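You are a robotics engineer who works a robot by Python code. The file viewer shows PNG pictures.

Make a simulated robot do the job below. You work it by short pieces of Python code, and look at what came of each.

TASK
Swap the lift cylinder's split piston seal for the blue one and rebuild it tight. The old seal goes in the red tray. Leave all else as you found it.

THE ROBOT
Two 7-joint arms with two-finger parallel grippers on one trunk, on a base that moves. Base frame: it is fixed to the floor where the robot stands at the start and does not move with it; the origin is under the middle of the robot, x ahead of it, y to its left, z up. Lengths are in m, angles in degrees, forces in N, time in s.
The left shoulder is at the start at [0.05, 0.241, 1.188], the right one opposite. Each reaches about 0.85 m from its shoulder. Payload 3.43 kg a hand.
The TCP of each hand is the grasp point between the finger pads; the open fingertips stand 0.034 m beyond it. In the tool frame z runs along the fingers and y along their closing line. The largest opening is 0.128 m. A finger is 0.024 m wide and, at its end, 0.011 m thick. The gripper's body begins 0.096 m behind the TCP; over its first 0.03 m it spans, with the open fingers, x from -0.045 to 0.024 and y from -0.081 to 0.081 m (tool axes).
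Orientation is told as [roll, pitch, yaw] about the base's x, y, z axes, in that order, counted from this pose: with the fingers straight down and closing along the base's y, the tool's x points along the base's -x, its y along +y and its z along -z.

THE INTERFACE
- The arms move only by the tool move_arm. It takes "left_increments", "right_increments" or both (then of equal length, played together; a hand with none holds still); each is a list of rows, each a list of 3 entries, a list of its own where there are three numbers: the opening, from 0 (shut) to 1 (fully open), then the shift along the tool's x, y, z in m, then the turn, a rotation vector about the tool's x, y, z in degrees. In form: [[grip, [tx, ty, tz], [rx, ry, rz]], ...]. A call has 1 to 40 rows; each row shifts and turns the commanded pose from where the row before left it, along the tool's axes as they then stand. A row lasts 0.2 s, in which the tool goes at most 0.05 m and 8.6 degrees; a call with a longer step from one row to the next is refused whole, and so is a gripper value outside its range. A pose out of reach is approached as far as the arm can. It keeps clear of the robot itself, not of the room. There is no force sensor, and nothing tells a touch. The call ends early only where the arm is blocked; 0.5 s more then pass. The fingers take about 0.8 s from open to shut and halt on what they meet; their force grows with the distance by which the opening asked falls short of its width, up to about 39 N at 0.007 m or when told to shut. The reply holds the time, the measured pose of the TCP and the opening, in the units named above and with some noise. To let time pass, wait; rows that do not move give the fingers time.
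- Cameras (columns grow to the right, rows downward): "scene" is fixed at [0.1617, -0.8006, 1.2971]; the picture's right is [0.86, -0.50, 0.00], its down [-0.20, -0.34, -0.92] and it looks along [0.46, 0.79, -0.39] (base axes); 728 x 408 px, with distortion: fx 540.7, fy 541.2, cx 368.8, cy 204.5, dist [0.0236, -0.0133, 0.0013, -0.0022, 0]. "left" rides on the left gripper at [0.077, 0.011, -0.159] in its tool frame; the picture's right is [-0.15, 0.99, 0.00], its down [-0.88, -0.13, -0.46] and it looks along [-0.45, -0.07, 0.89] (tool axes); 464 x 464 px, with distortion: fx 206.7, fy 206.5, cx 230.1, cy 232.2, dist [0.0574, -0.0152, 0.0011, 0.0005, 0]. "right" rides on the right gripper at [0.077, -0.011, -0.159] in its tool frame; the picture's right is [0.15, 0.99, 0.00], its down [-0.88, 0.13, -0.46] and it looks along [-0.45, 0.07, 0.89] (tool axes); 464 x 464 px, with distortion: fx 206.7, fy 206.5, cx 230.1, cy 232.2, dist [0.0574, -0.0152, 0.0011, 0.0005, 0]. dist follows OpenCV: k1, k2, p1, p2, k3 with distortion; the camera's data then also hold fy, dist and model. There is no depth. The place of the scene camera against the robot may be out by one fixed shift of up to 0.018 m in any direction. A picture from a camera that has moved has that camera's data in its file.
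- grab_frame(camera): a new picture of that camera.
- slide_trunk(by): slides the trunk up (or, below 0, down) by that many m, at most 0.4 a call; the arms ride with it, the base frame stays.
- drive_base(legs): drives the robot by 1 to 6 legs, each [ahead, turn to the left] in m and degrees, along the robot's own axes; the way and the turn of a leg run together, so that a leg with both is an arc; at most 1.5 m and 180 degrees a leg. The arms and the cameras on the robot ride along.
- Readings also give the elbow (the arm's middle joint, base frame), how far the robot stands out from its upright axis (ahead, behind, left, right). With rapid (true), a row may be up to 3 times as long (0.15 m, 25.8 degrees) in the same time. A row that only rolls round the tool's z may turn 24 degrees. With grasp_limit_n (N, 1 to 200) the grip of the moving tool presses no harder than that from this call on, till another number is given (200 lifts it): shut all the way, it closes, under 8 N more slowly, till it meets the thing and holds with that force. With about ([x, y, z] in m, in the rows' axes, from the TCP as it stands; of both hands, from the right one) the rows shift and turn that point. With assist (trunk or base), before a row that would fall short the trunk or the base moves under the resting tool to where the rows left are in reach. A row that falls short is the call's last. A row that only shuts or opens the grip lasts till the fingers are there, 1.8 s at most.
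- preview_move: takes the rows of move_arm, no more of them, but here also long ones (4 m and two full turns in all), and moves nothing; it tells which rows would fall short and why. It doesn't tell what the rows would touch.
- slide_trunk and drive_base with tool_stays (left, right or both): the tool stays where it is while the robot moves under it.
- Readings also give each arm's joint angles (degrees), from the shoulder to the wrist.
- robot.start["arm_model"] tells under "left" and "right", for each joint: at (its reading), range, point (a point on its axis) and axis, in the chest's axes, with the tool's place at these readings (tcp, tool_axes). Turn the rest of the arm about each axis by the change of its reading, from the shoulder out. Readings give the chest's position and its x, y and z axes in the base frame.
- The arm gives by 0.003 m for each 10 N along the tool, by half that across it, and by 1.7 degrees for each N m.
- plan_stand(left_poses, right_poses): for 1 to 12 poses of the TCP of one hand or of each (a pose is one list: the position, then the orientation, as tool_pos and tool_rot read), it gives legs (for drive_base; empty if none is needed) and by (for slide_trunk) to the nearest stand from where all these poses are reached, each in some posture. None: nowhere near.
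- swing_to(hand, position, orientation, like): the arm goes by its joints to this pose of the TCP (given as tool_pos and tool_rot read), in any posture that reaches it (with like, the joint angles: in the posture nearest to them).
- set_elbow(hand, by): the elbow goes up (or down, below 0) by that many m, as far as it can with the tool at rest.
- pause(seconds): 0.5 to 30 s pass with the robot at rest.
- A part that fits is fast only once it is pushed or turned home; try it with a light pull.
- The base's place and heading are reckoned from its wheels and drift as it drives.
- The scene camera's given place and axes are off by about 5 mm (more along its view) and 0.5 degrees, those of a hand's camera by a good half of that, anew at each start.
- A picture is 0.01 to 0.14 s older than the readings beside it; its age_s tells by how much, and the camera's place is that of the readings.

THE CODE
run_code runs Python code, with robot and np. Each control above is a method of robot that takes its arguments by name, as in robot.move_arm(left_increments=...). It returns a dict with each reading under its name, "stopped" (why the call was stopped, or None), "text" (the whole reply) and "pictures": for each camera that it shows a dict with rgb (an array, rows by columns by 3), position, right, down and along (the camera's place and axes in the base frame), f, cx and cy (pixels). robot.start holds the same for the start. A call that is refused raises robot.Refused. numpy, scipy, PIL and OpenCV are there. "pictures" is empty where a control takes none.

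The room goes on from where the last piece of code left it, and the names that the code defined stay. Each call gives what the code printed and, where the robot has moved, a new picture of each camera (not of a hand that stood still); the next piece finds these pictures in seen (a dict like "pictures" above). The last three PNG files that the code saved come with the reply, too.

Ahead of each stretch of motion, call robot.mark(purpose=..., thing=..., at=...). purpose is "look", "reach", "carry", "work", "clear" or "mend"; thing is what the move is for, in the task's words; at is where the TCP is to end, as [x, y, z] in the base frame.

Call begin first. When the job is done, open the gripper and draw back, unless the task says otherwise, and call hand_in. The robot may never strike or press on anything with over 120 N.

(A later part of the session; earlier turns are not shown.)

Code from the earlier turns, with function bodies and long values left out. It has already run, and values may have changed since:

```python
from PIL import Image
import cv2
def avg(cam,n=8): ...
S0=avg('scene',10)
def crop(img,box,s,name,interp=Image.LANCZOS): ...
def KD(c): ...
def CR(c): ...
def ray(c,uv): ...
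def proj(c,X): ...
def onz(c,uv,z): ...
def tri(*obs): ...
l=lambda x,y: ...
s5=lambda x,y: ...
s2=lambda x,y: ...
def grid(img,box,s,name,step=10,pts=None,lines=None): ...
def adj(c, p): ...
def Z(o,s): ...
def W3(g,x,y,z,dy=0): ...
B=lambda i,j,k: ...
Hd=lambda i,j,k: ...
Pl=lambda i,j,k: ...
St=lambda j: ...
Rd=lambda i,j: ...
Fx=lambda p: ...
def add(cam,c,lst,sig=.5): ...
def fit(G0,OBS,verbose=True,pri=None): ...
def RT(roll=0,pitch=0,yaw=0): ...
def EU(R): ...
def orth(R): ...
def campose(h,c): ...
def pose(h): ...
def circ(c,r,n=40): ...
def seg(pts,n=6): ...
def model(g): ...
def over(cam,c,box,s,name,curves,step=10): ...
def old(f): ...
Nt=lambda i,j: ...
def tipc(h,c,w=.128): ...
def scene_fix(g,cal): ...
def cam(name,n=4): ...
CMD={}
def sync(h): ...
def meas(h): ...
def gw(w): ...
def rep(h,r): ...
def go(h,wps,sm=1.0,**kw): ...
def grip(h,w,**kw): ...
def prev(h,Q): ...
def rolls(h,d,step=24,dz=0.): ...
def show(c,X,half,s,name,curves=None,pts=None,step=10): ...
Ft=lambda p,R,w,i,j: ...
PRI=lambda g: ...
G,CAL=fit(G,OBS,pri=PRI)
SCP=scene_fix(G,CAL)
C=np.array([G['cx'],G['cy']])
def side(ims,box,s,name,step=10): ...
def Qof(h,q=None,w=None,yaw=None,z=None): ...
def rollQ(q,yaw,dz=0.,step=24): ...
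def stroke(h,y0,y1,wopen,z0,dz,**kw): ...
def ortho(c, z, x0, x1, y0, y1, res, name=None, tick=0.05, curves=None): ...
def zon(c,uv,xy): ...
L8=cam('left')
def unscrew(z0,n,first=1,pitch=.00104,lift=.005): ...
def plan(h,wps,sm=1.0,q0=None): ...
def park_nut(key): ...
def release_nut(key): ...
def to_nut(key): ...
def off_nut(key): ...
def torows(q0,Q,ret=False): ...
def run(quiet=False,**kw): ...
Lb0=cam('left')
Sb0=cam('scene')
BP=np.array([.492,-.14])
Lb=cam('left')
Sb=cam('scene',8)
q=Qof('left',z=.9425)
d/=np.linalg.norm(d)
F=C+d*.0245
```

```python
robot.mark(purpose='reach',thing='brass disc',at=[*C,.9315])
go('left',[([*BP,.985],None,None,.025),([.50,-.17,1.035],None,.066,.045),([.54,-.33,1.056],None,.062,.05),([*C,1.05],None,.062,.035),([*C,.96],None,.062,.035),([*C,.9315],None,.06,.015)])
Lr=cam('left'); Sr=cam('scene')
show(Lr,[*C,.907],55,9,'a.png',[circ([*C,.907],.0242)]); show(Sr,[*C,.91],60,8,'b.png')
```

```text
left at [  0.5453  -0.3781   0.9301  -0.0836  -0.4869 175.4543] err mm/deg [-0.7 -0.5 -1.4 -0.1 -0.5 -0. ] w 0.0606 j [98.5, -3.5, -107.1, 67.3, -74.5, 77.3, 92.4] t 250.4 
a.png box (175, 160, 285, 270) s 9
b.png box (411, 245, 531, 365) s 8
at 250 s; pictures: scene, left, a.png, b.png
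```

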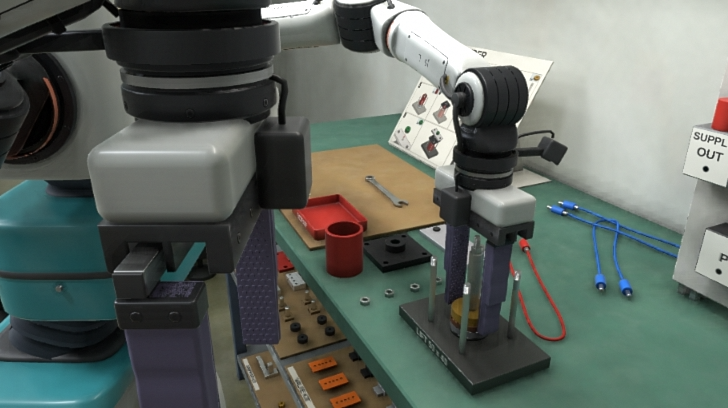

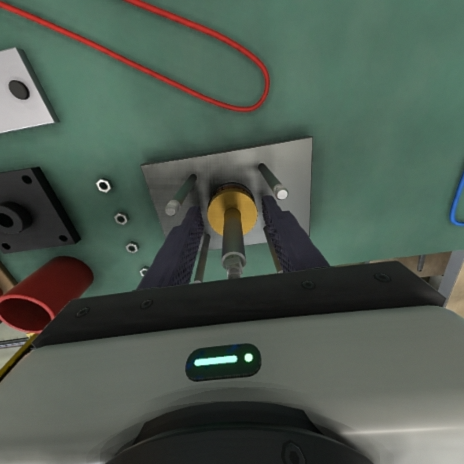

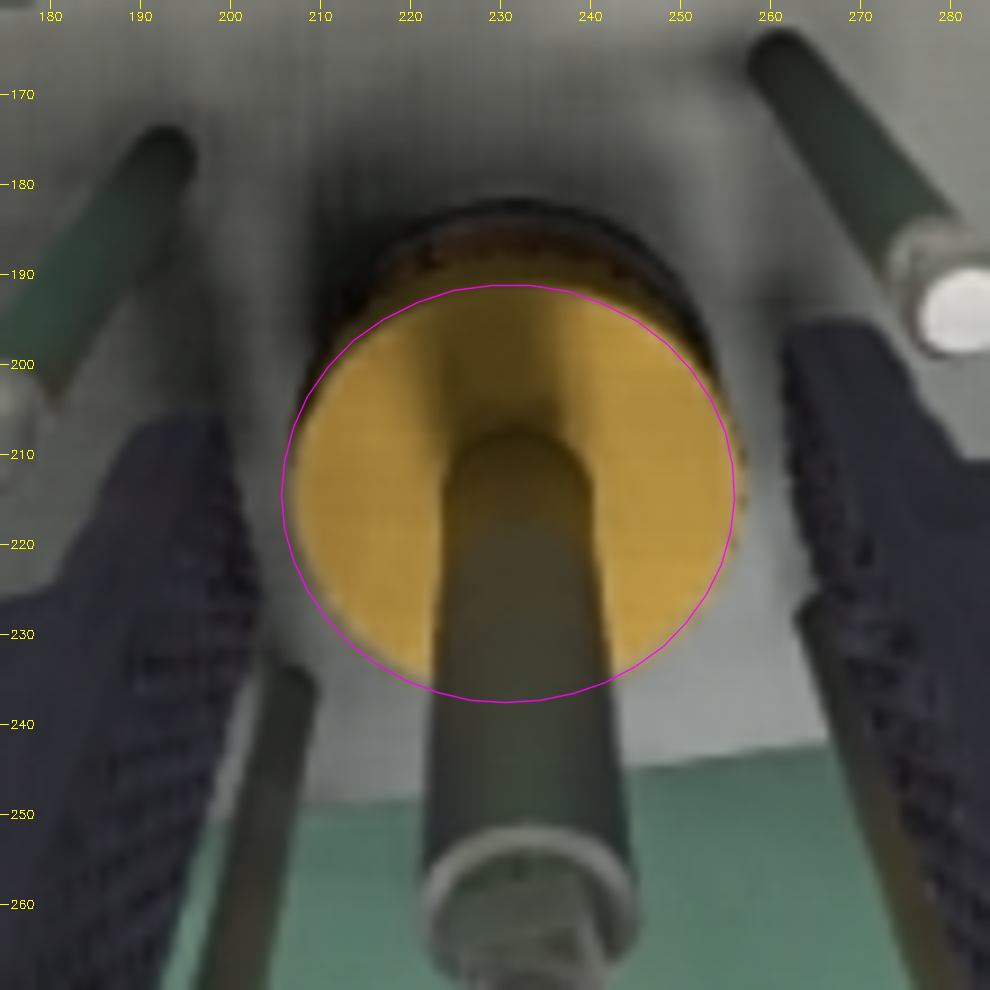

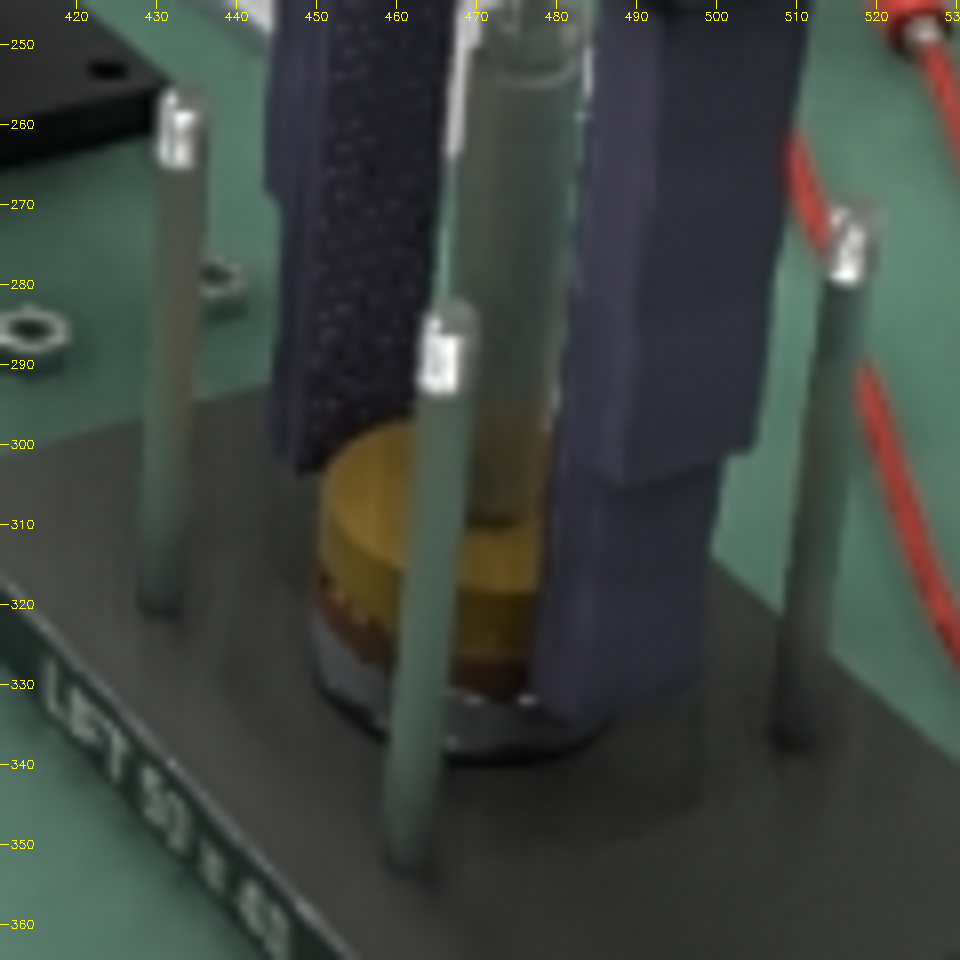

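```python
print('tip',zon(Sr,(483,334.7),W3(G,-.010,-.039,0)[:2]), 'far tip',zon(Sr,(448.5,303.5),W3(G,-.011,.031,0)[:2]))
grip('left',0)
Lr0=cam('left'); Sr0=cam('scene'); RG=CMD['left'].copy()
robot.mark(purpose='work',thing='brass disc',at=[*C,.937])
go('left',[([*C,.937],None,None,.003)],sm=.4)
Lr=cam('left'); Sr=cam('scene')
side([Sr0,Sr],(425,225,525,355),7,'a.png')
```

```text
tip [ 0.5333 -0.416   0.8957] far tip [ 0.5369 -0.3453  0.897 ]
left at [  0.5466  -0.3787   0.9305   0.1505  -0.5026 175.413 ] err mm/deg [ 0.6 -1.1 -1.   0.2 -0.5 -0.1] w 0.0472 j [98.5, -3.5, -107.1, 67.2, -74.6, 77.2, 92.4] t 251.6 
left at [  0.5463  -0.3797   0.9348   0.2008  -0.4721 175.3763] err mm/deg [ 0.3 -2.1 -2.2  0.2 -0.5 -0.1] w 0.0472 j [98.9, -3.4, -106.9, 67.6, -74.4, 77.5, 92.6] t 252.7
at 253 s; pictures: scene, left, a.png
```

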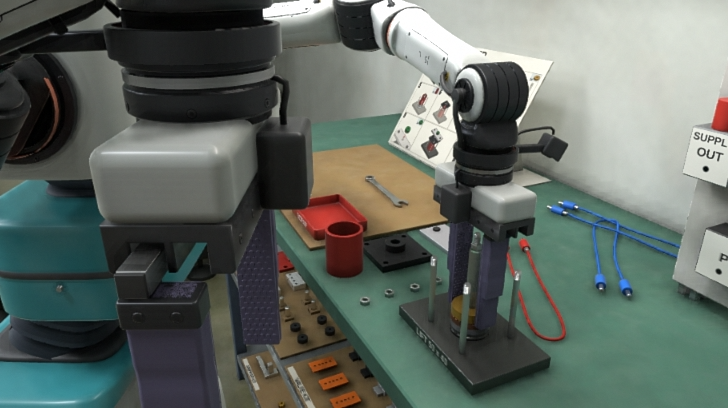

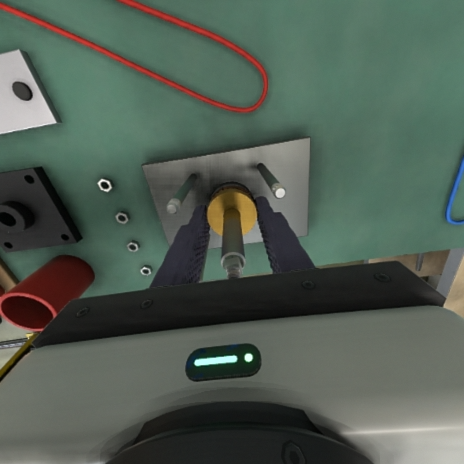

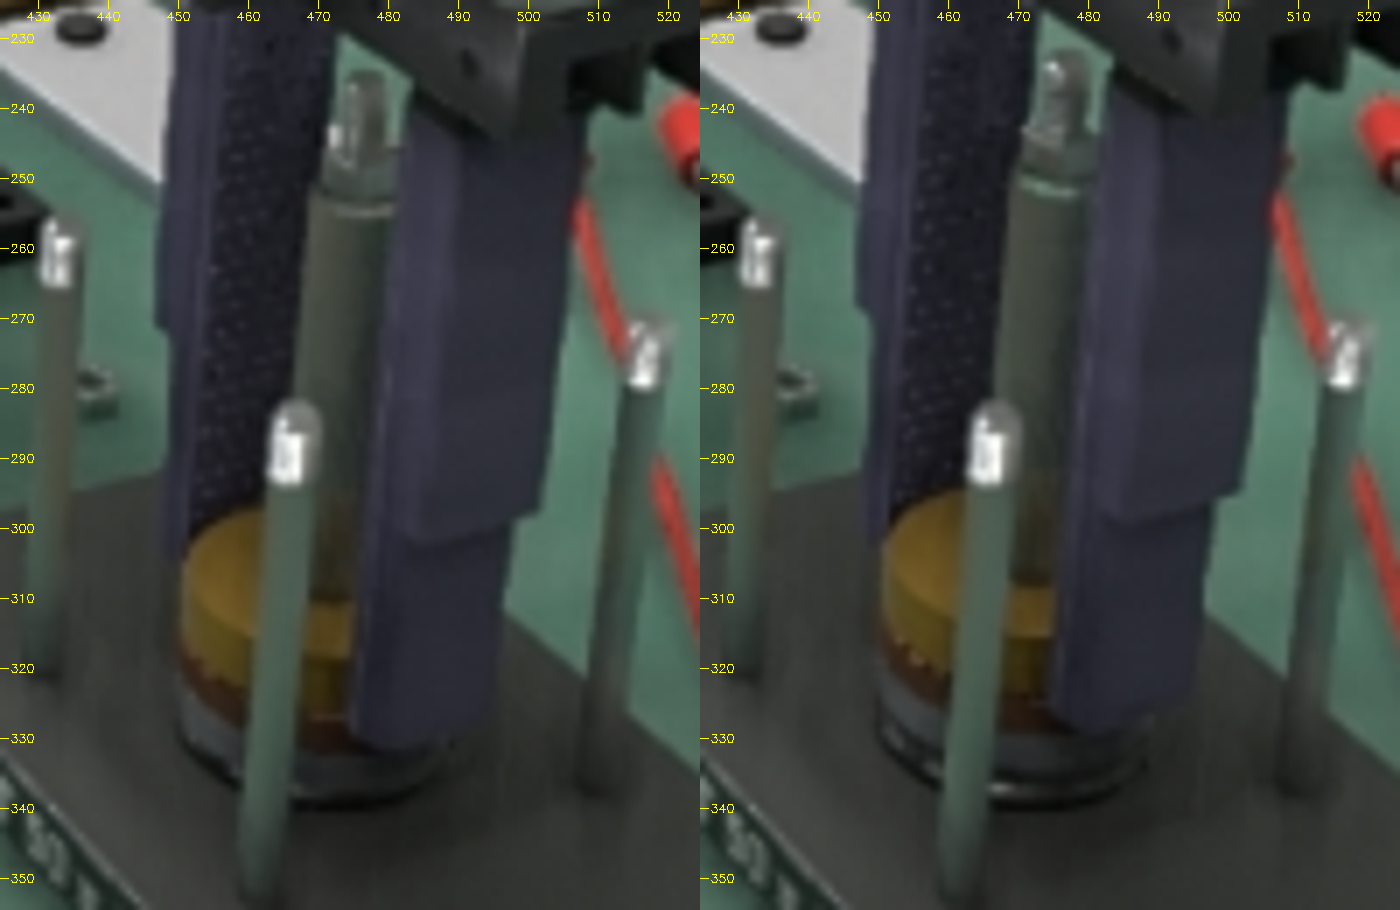

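```python
Sr=cam('scene',12)
grid(Sr['rgb'],(440,300,500,348),18,'a.png',5)
St_=avg('scene',24)
src=np.float32([[439,41],[553,61],[482.5,194],[388.5,142]]); W,H=1400,1150
M=cv2.getPerspectiveTransform(src,np.float32([[0,0],[W,0],[W,H],[0,H]]))
im=(S0['rgb'].astype(float))
bl=cv2.GaussianBlur(im,(0,0),.8); sh=np.clip(im+1.2*(im-bl),0,255).astype(np.uint8)
Image.fromarray(cv2.warpPerspective(sh,M,(W,H),flags=cv2.INTER_LANCZOS4)).save('b.png')
grid(L8['rgb'],(0,130,130,330),5,'c.png');
```

```text
at 253 s; pictures: a.png, b.png, c.png
```

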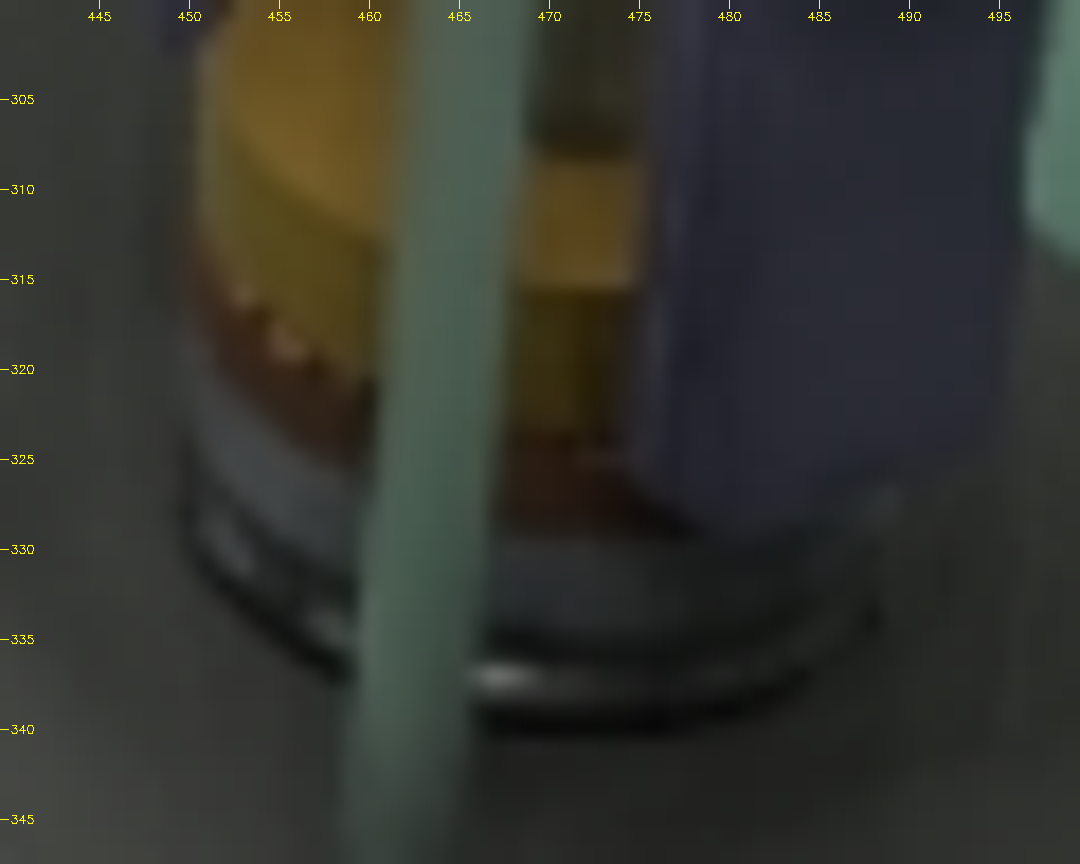

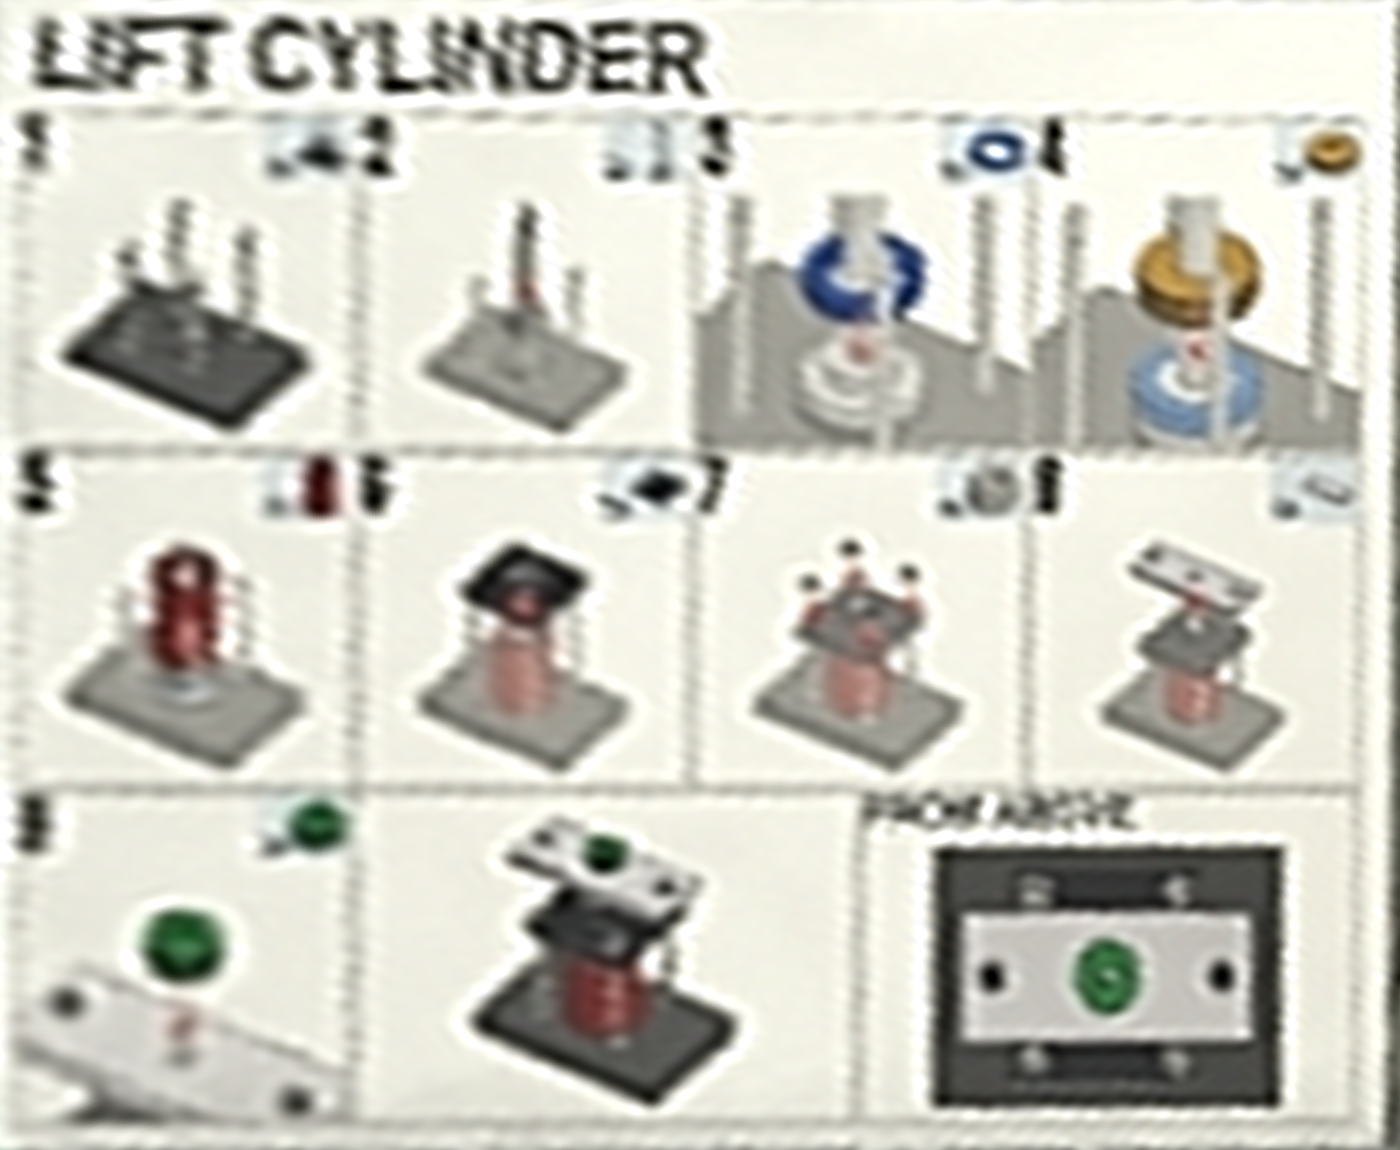

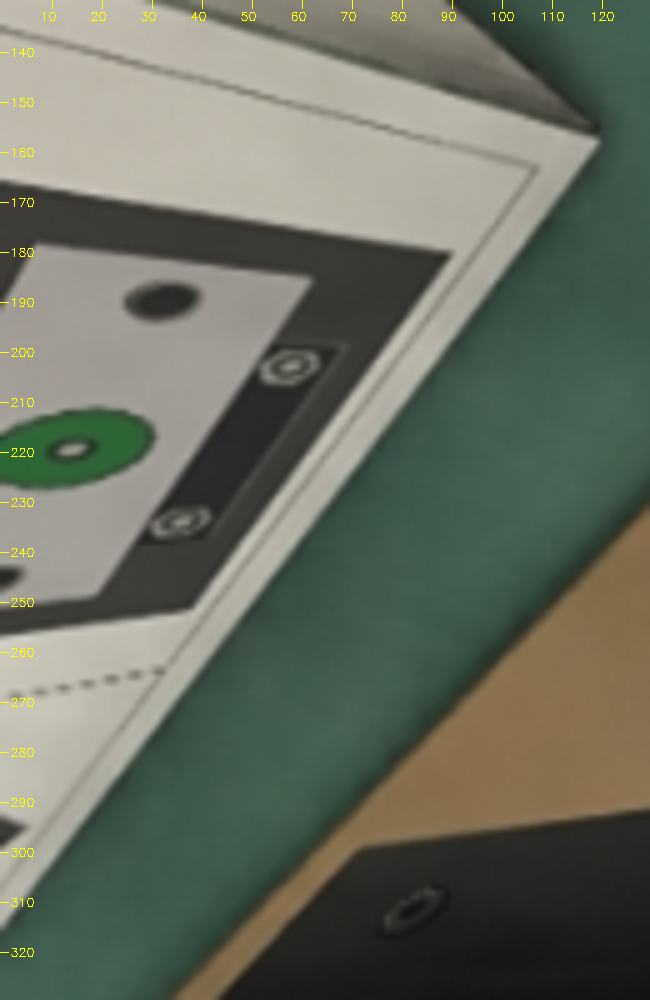

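```python
robot.mark(purpose='mend',thing='brass disc',at=[*C,.9355])
q=Qof('left',z=.934); q2=Qof('left',z=.931); q3=Qof('left',q2,w=.056); q4=Qof('left',q3,z=.9355)
run(left=np.array([q,q2,q2,q3,q4,q4]))
grip('left',0)
Lr0=cam('left'); Sr0=cam('scene'); RG=CMD['left'].copy()
robot.mark(purpose='work',thing='brass disc',at=[*C,.941])
go('left',[([*C,.941],None,None,.003)],sm=.4)
Lr=cam('left'); Sr=cam('scene')
side([Sr0,Sr],(425,225,525,355),7,'a.png')
```

```text
left at [  0.5465  -0.3773   0.9343   0.1686  -0.387  175.3835] err mm/deg [ 0.5  0.3 -1.2  0.2 -0.4 -0.1] w 0.0566 j [98.9, -3.2, -106.9, 67.8, -74.5, 77.5, 92.7] t 254.5 
left at [  0.5454  -0.3766   0.934    0.1891  -0.4304 175.2651] err mm/deg [-0.6  1.  -1.5  0.2 -0.4 -0.2] w 0.0474 j [98.9, -3.2, -106.8, 67.7, -74.5, 77.4, 92.6] t 255.6 
left at [  0.5456  -0.3789   0.9393   0.2681  -0.5195 175.3196] err mm/deg [-0.5 -1.3 -1.7  0.3 -0.5 -0.2] w 0.0474 j [99.2, -3.1, -106.6, 67.8, -74.3, 77.7, 92.5] t 256.5
at 257 s; pictures: scene, left, a.png
```

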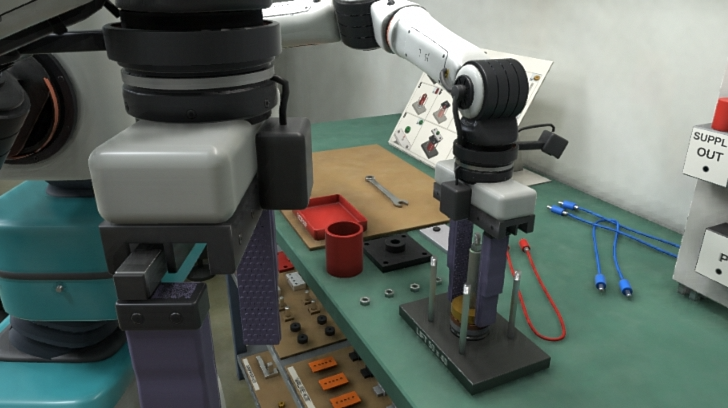

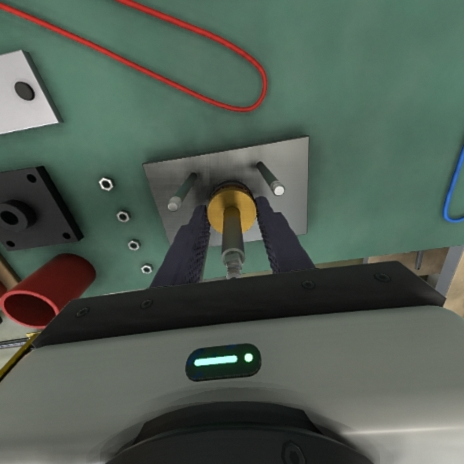

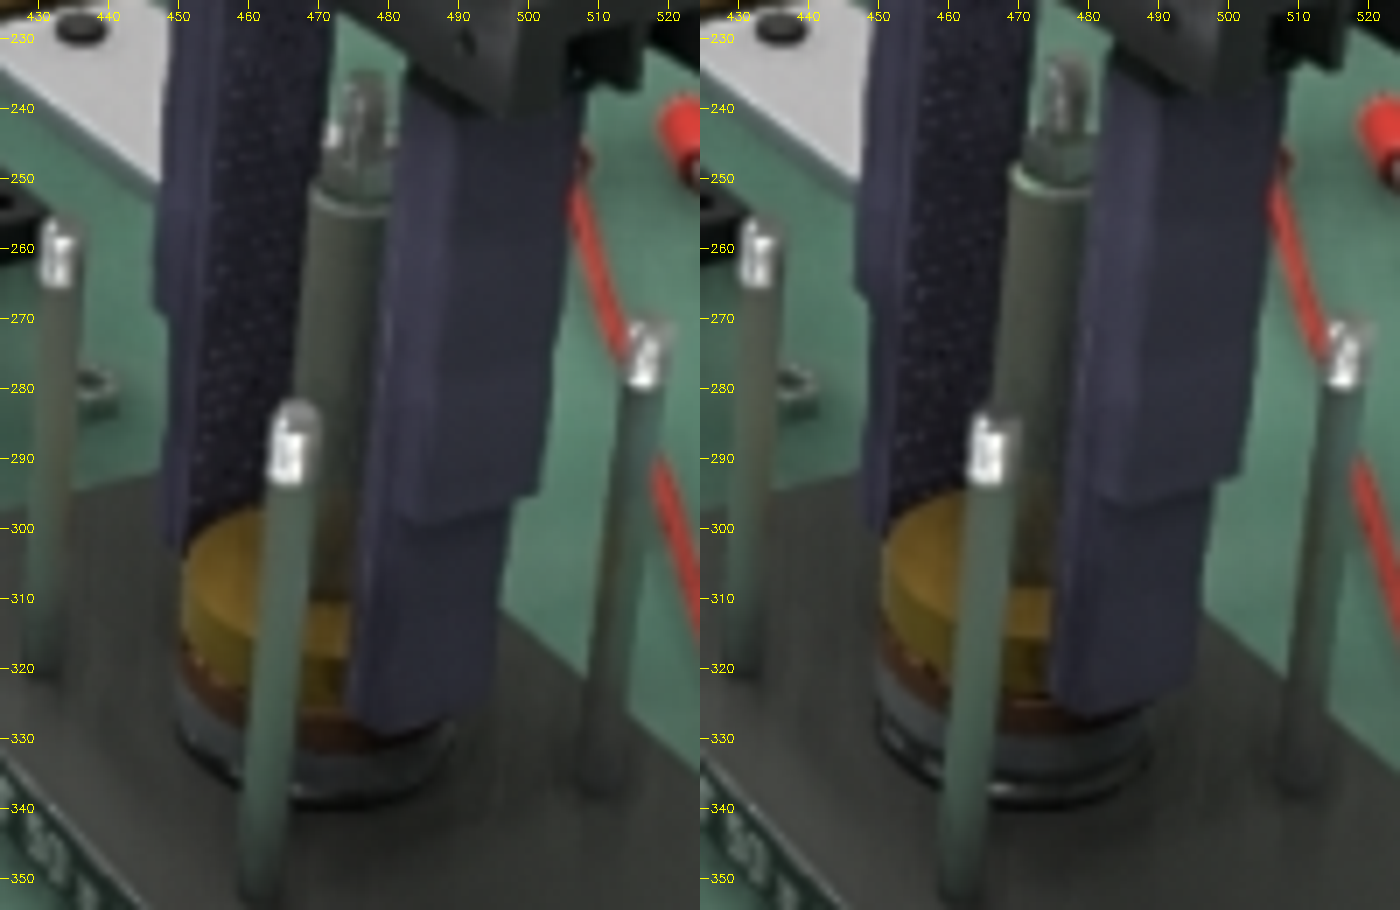

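```python
go('left',[([*C,.9345],None,None,.003)],sm=.4)
Lt0=cam('left',8); St0=cam('scene',8)
run(left=rolls('left',18,6))
Lt1=cam('left',8); St1=cam('scene',8)
side([St0,St1],(460,228,492,262),20,'a.png',5); side([Lt0,Lt1],(215,240,255,285),16,'b.png',5); side([St0,St1],(440,290,500,348),12,'c.png')
```

```text
left at [  0.545   -0.3774   0.9355   0.2207  -0.4807 175.3925] err mm/deg [-1.1  0.2  1.   0.2 -0.5 -0.1] w 0.0474 j [98.8, -3.2, -106.8, 67.7, -74.5, 77.4, 92.5] t 257.5 
left at [  0.5454  -0.3775   0.9351   0.231   -0.5062 192.7833] err mm/deg [-0.7  0.1  0.6  0.2 -0.5 -0.7] w 0.0474 j [99.6, -3.3, -107.8, 68.0, -73.6, 76.6, 110.1] t 258.5
at 258 s; pictures: scene, left, a.png, b.png, c.png
```

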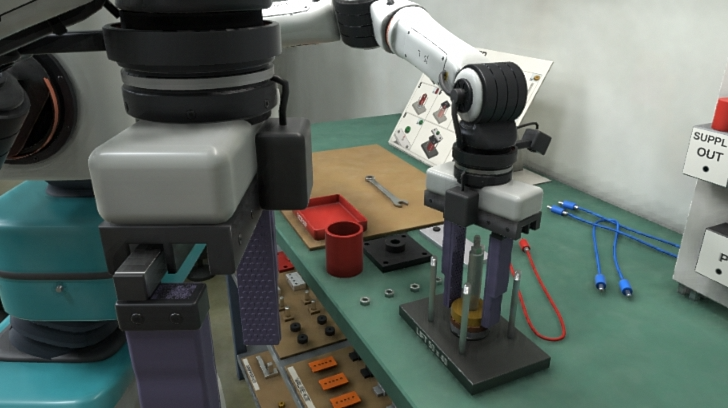

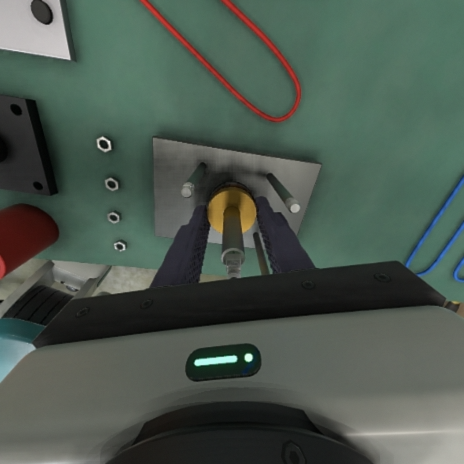

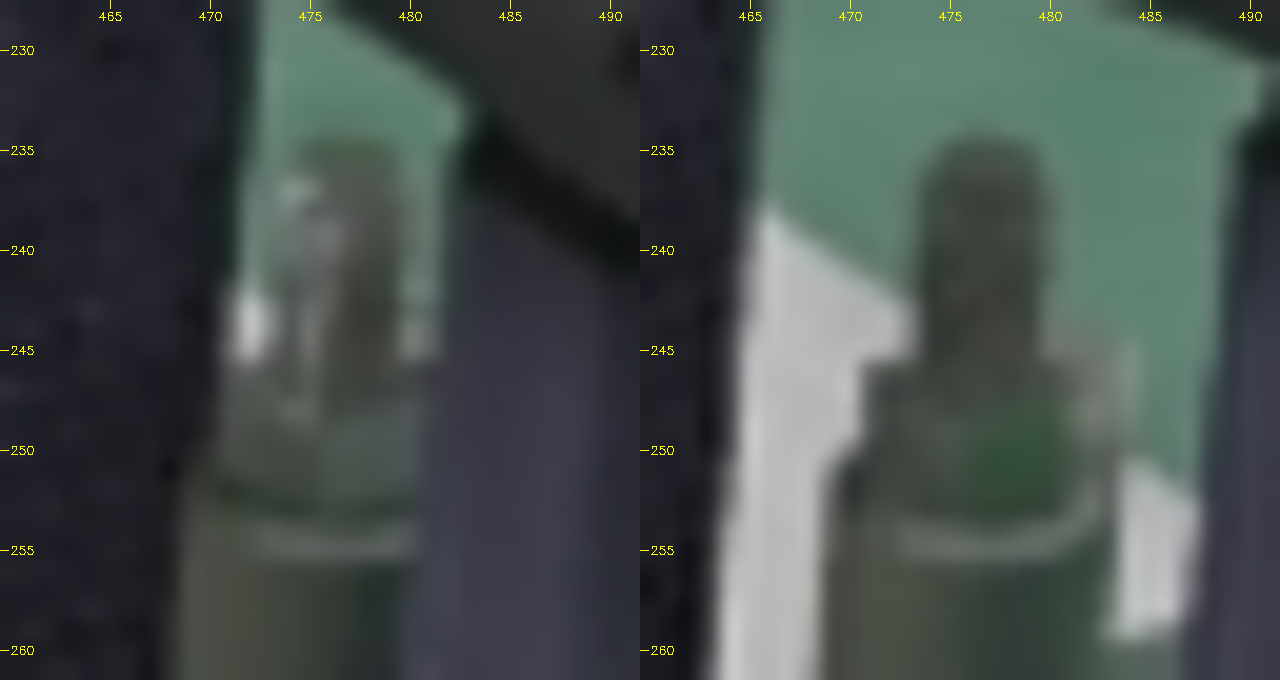

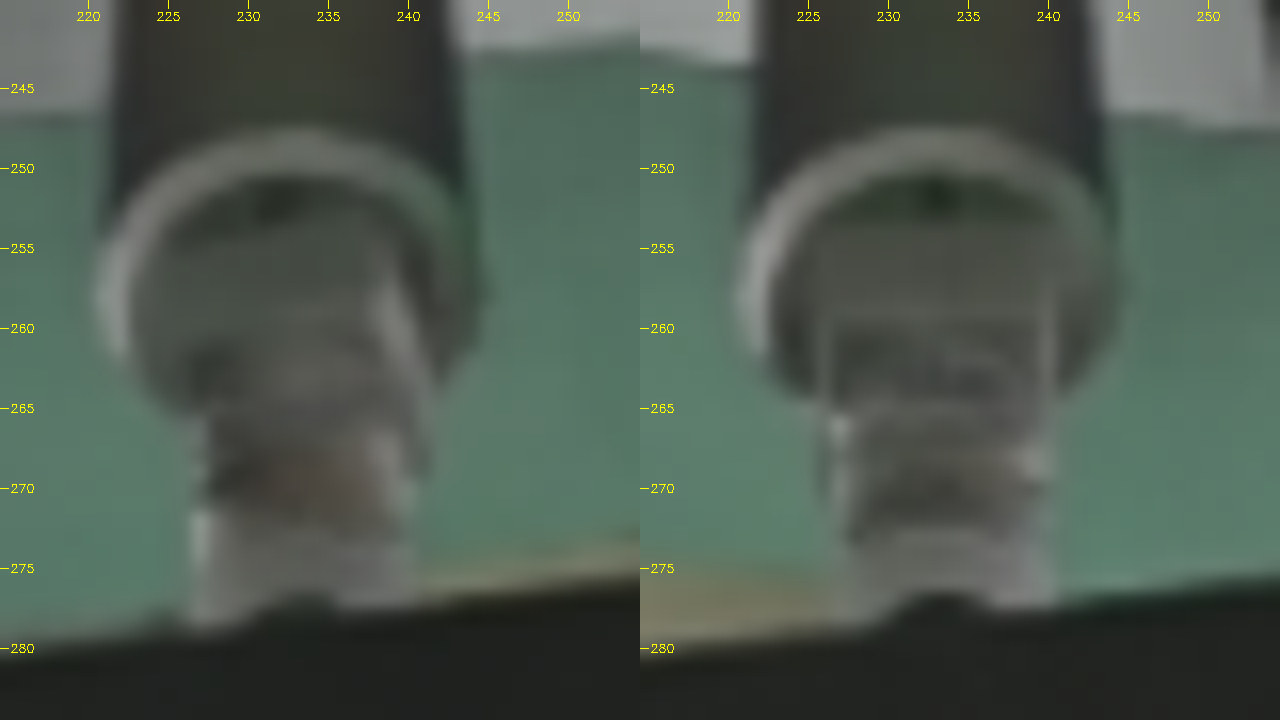

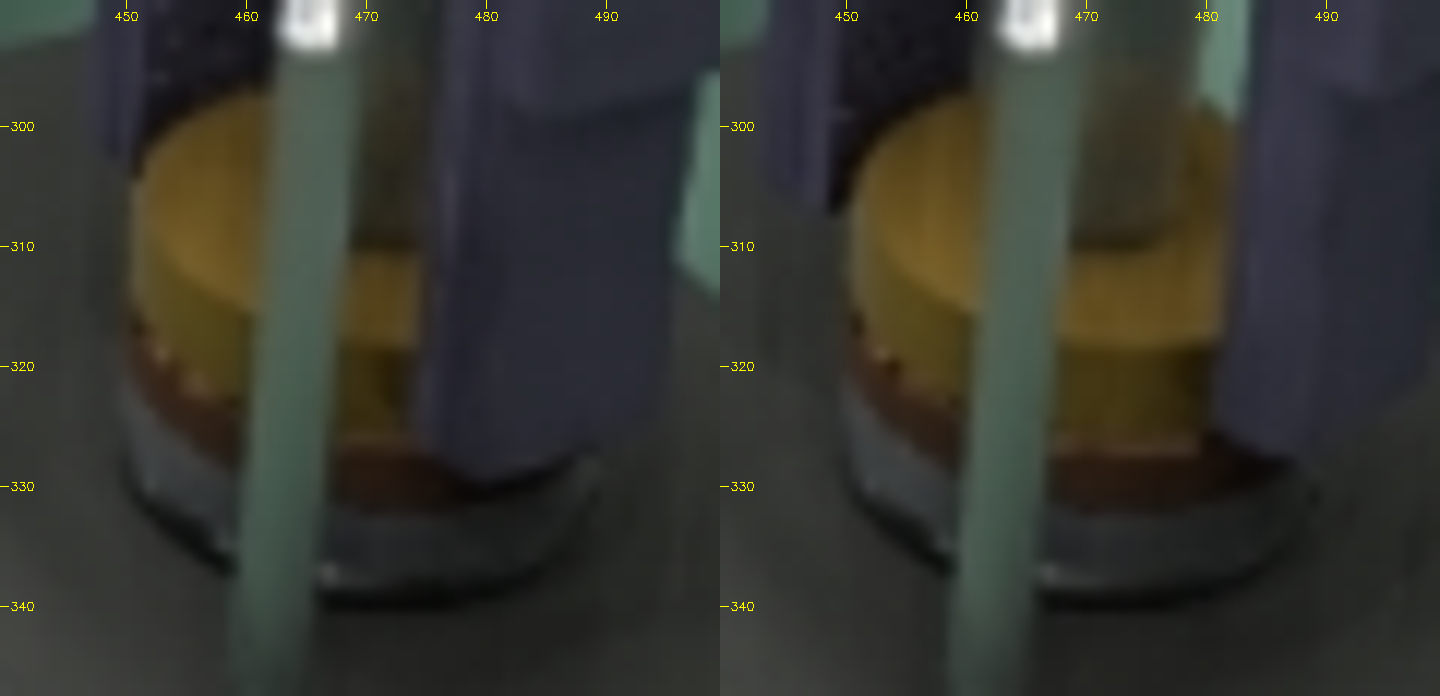

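```python
run(left=rolls('left',54,9))
Lt2=cam('left',8); St2=cam('scene',8)
side([St0,St2],(460,228,492,262),20,'a.png',5); side([Lt1,Lt2],(215,240,255,285),16,'b.png',5); side([St0,St2],(440,290,500,348),12,'c.png')
```

```text
left at [  0.5464  -0.3789   0.9346   0.0527  -0.2278 247.0461] err mm/deg [ 0.4 -1.3  0.1  0.1 -0.2 -0.4] w 0.0474 j [102.6, -4.7, -112.5, 67.6, -68.6, 73.6, 163.2] t 260.0
at 260 s; pictures: scene, left, a.png, b.png, c.png
```

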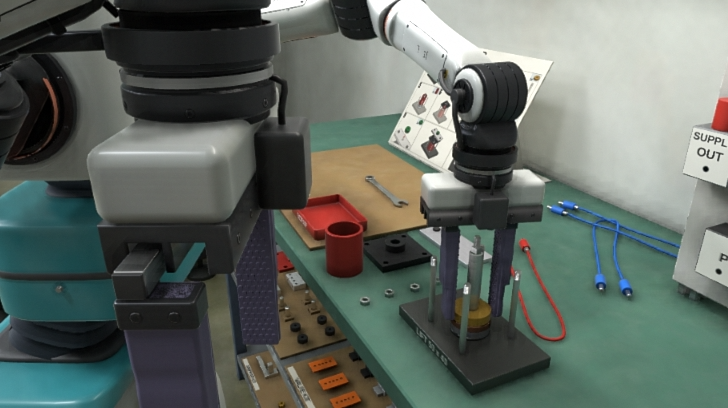

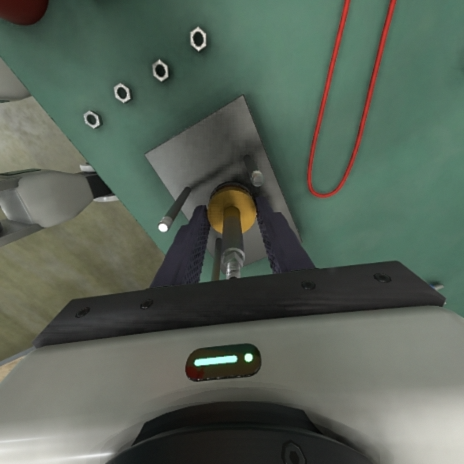

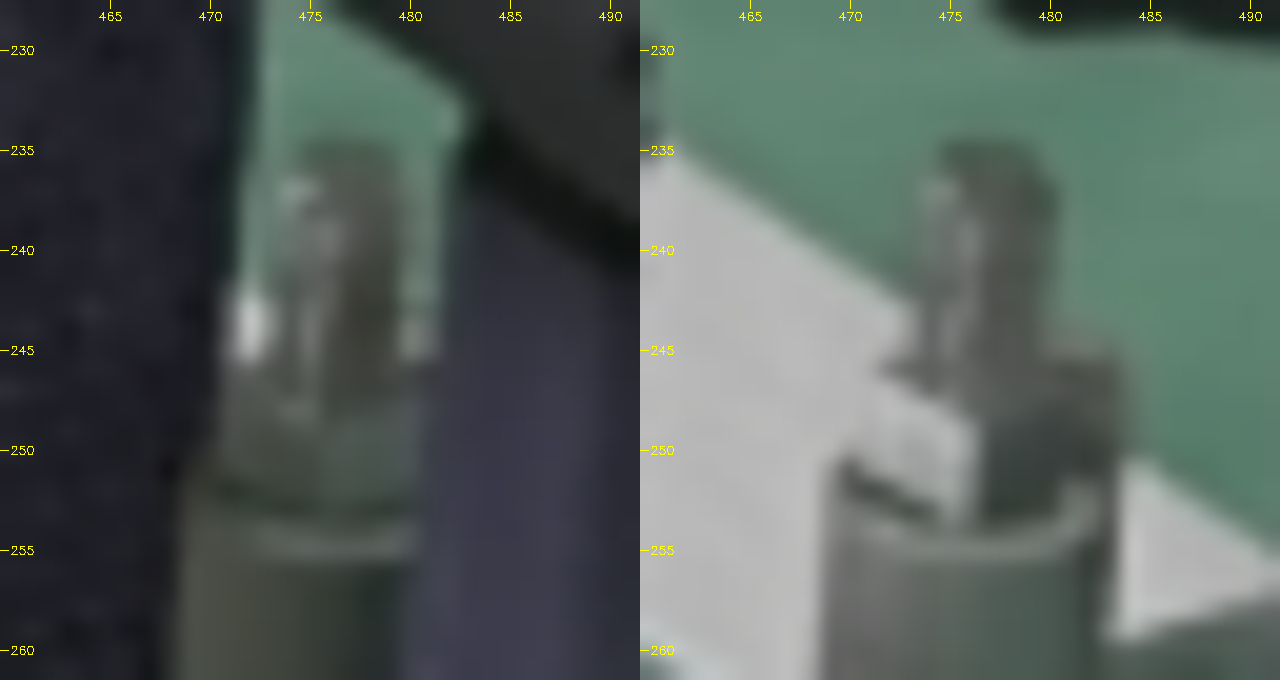

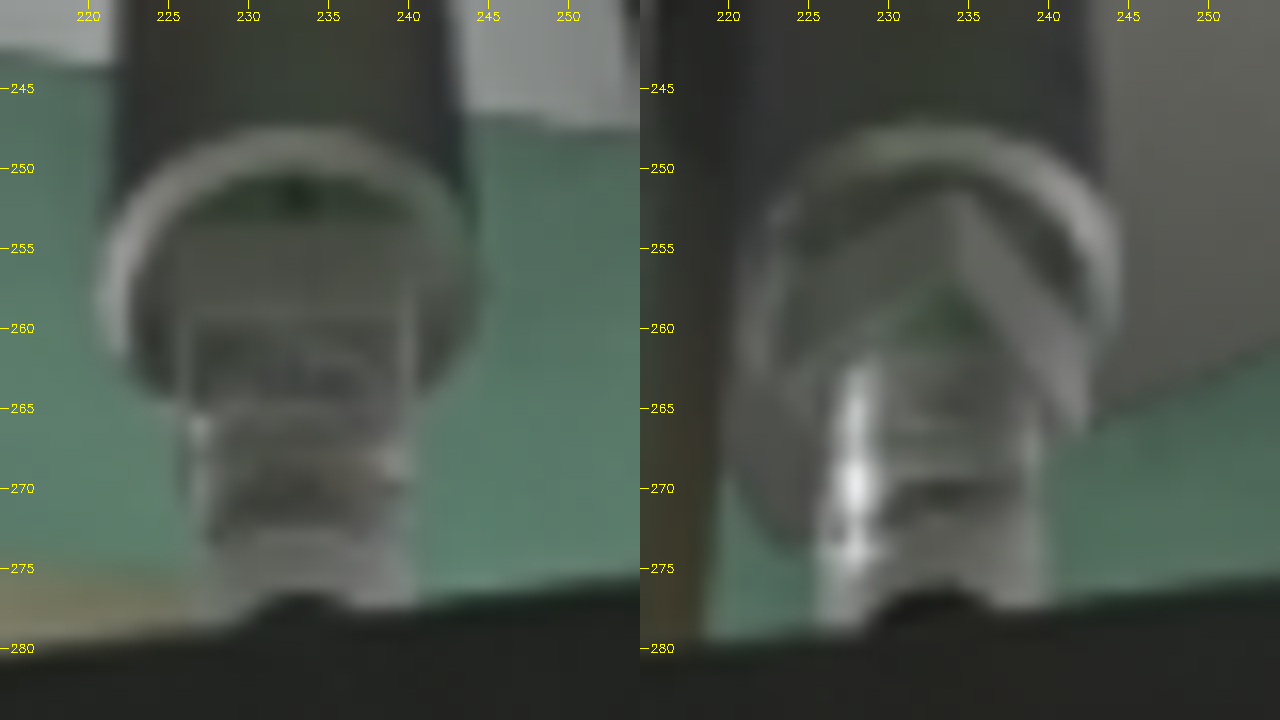

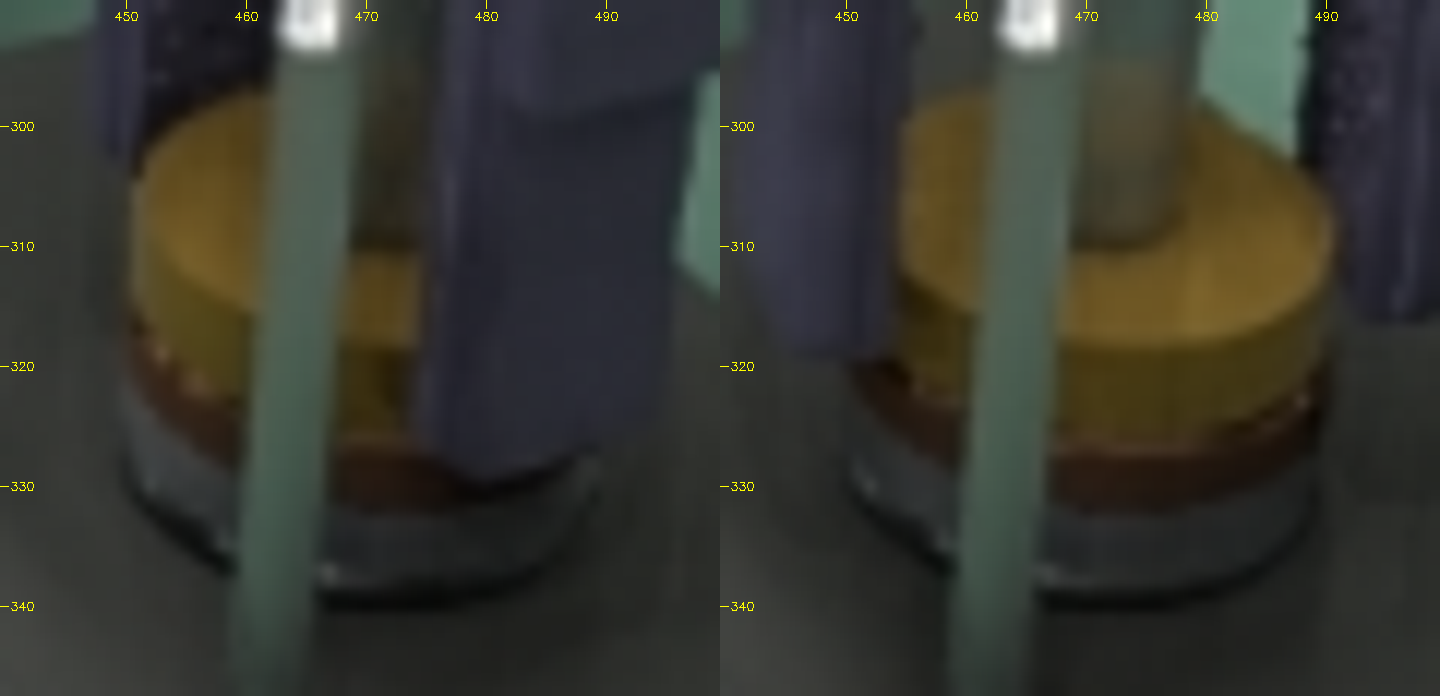

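```python
def edge(img,cols,r0,r1,ch=0):
    out=[]
    for c in cols:
        v=img['rgb'][r0:r1+1,c,ch].astype(float); a,b=v[:2].mean(),v[-2:].mean()
        out.append(r0-.5+np.sum((v-b)/(a-b)))
    return np.array(out)
for nm,im in dict(Sb=Sb,St0=St0,St1=St1,St2=St2).items():
    e=edge(im,range(469,474),315,322); e2=edge(im,range(456,460),310,318)
    print(nm,e,e.mean(),e2,e2.mean(),'rod top',edge(im,range(475,479),231,238,1).mean())
for nm,im in dict(Sb=Sb,St1=St1,St2=St2).items():
    print(nm,edge(im,range(474,480),315,322).mean(), np.round(im['rgb'][322:342,470:478].mean(1)).astype(int).T)
```

```text
Sb [318.1087 318.3035 318.4886 318.6229 318.814 ] 318.46753174804155 [313.1294 313.8687 314.4444 314.9581] 314.10017525407864 rod top 263.5370670995671
St0 [317.8077 318.1538 318.3028 318.5706 318.5909] 318.28517053782997 [313.4545 314.0625 314.839  315.4821] 314.45954284063396 rod top 233.6892416400927
St1 [318.0385 318.2288 318.2895 318.5317 318.5909] 318.3358807809298 [313.5167 313.8382 314.6549 315.2857] 314.3238864559908 rod top 234.77962349087002
St2 [317.8699 318.0312 318.1286 318.3205 318.378 ] 318.14564920865416 [312.1125 312.98   314.3209 315.5962] 313.7523873421355 rod top 233.3329687314761
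Sb 318.67045843563284 [[69 67 66 65 69 54 37 36 33 36 61 48 44 45 45 46 43 22 13 32]
 [56 54 53 50 54 39 24 24 23 30 59 48 46 46 46 48 44 23 14 33]
 [20 20 20 21 31 24 14 16 16 25 56 47 46 46 46 47 43 22 12 31]]
St1 318.49006396536953 [[62 62 61 61 63 63 42 37 36 33 32 41 39 37 37 38 36 19 12 29]
 [50 50 49 48 48 47 27 24 25 24 28 41 40 38 38 39 37 20 12 30]
 [17 17 17 19 26 31 16 15 17 18 24 39 40 39 38 38 36 18 11 28]]
St2 318.3157517666662 [[68 68 67 67 66 65 43 38 37 34 33 42 40 37 37 39 39 20 12 29]
 [56 55 54 53 50 48 28 25 26 25 28 41 41 38 39 41 41 22 12 30]
 [19 19 20 23 27 32 16 16 18 19 24 40 41 39 38 39 39 20 11 28]]
at 260 s; pictures: none, as the robot has not moved
```

```python
robot.mark(purpose='work',thing='brass disc',at=[*C,.936])
grip('left',.051)
run(left=np.array(rollQ(Qof('left'),-80,.0007,18)))
Lt3=cam('left',4); St3=cam('scene',8)
grip('left',0)
run(left=np.array(rollQ(Qof('left'),247.5,.0012,20)))
Lt4=cam('left',4); St4=cam('scene',8)
for nm,im in dict(St2=St2,St3=St3,St4=St4).items(): print(nm,edge(im,range(469,474),313,322).mean())
side([St2,St3,St4],(440,290,500,348),9,'a.png'); side([Lt3,Lt4],(170,160,295,285),6,'b.png')
```

```text
left at [  0.5472  -0.3775   0.9337  -0.4037  -0.1689 247.6211] err mm/deg [ 1.2  0.1 -0.8 -0.4 -0.2  0.1] w 0.0504 j [102.5, -4.6, -112.5, 67.7, -68.3, 73.7, 163.5] t 260.7 
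left at [  0.5462  -0.3774   0.9343  -0.3665   0.0596 -80.447 ] err mm/deg [ 0.2  0.2 -0.9 -0.4  0.1 -0.4] w 0.0504 j [91.9, -1.9, -96.4, 67.5, -85.3, 84.7, -162.0] t 264.9 
left at [  0.5463  -0.3755   0.9347  -0.3823   0.0903 -80.1604] err mm/deg [ 0.3  2.1 -0.5 -0.4  0.1 -0.2] w 0.047 j [91.9, -1.9, -96.4, 67.5, -85.3, 84.7, -161.8] t 266.0 
left at [  0.5476  -0.377    0.9354  -0.0564  -0.107  247.5936] err mm/deg [ 1.6  0.6 -1.  -0.1 -0.1  0.1] w 0.047 j [102.7, -4.4, -112.3, 68.0, -68.8, 73.8, 163.8] t 269.9 
St2 318.5473439757737
St3 320.0969133089133
St4 317.8741277857945
at 270 s; pictures: scene, a.png, b.png
```

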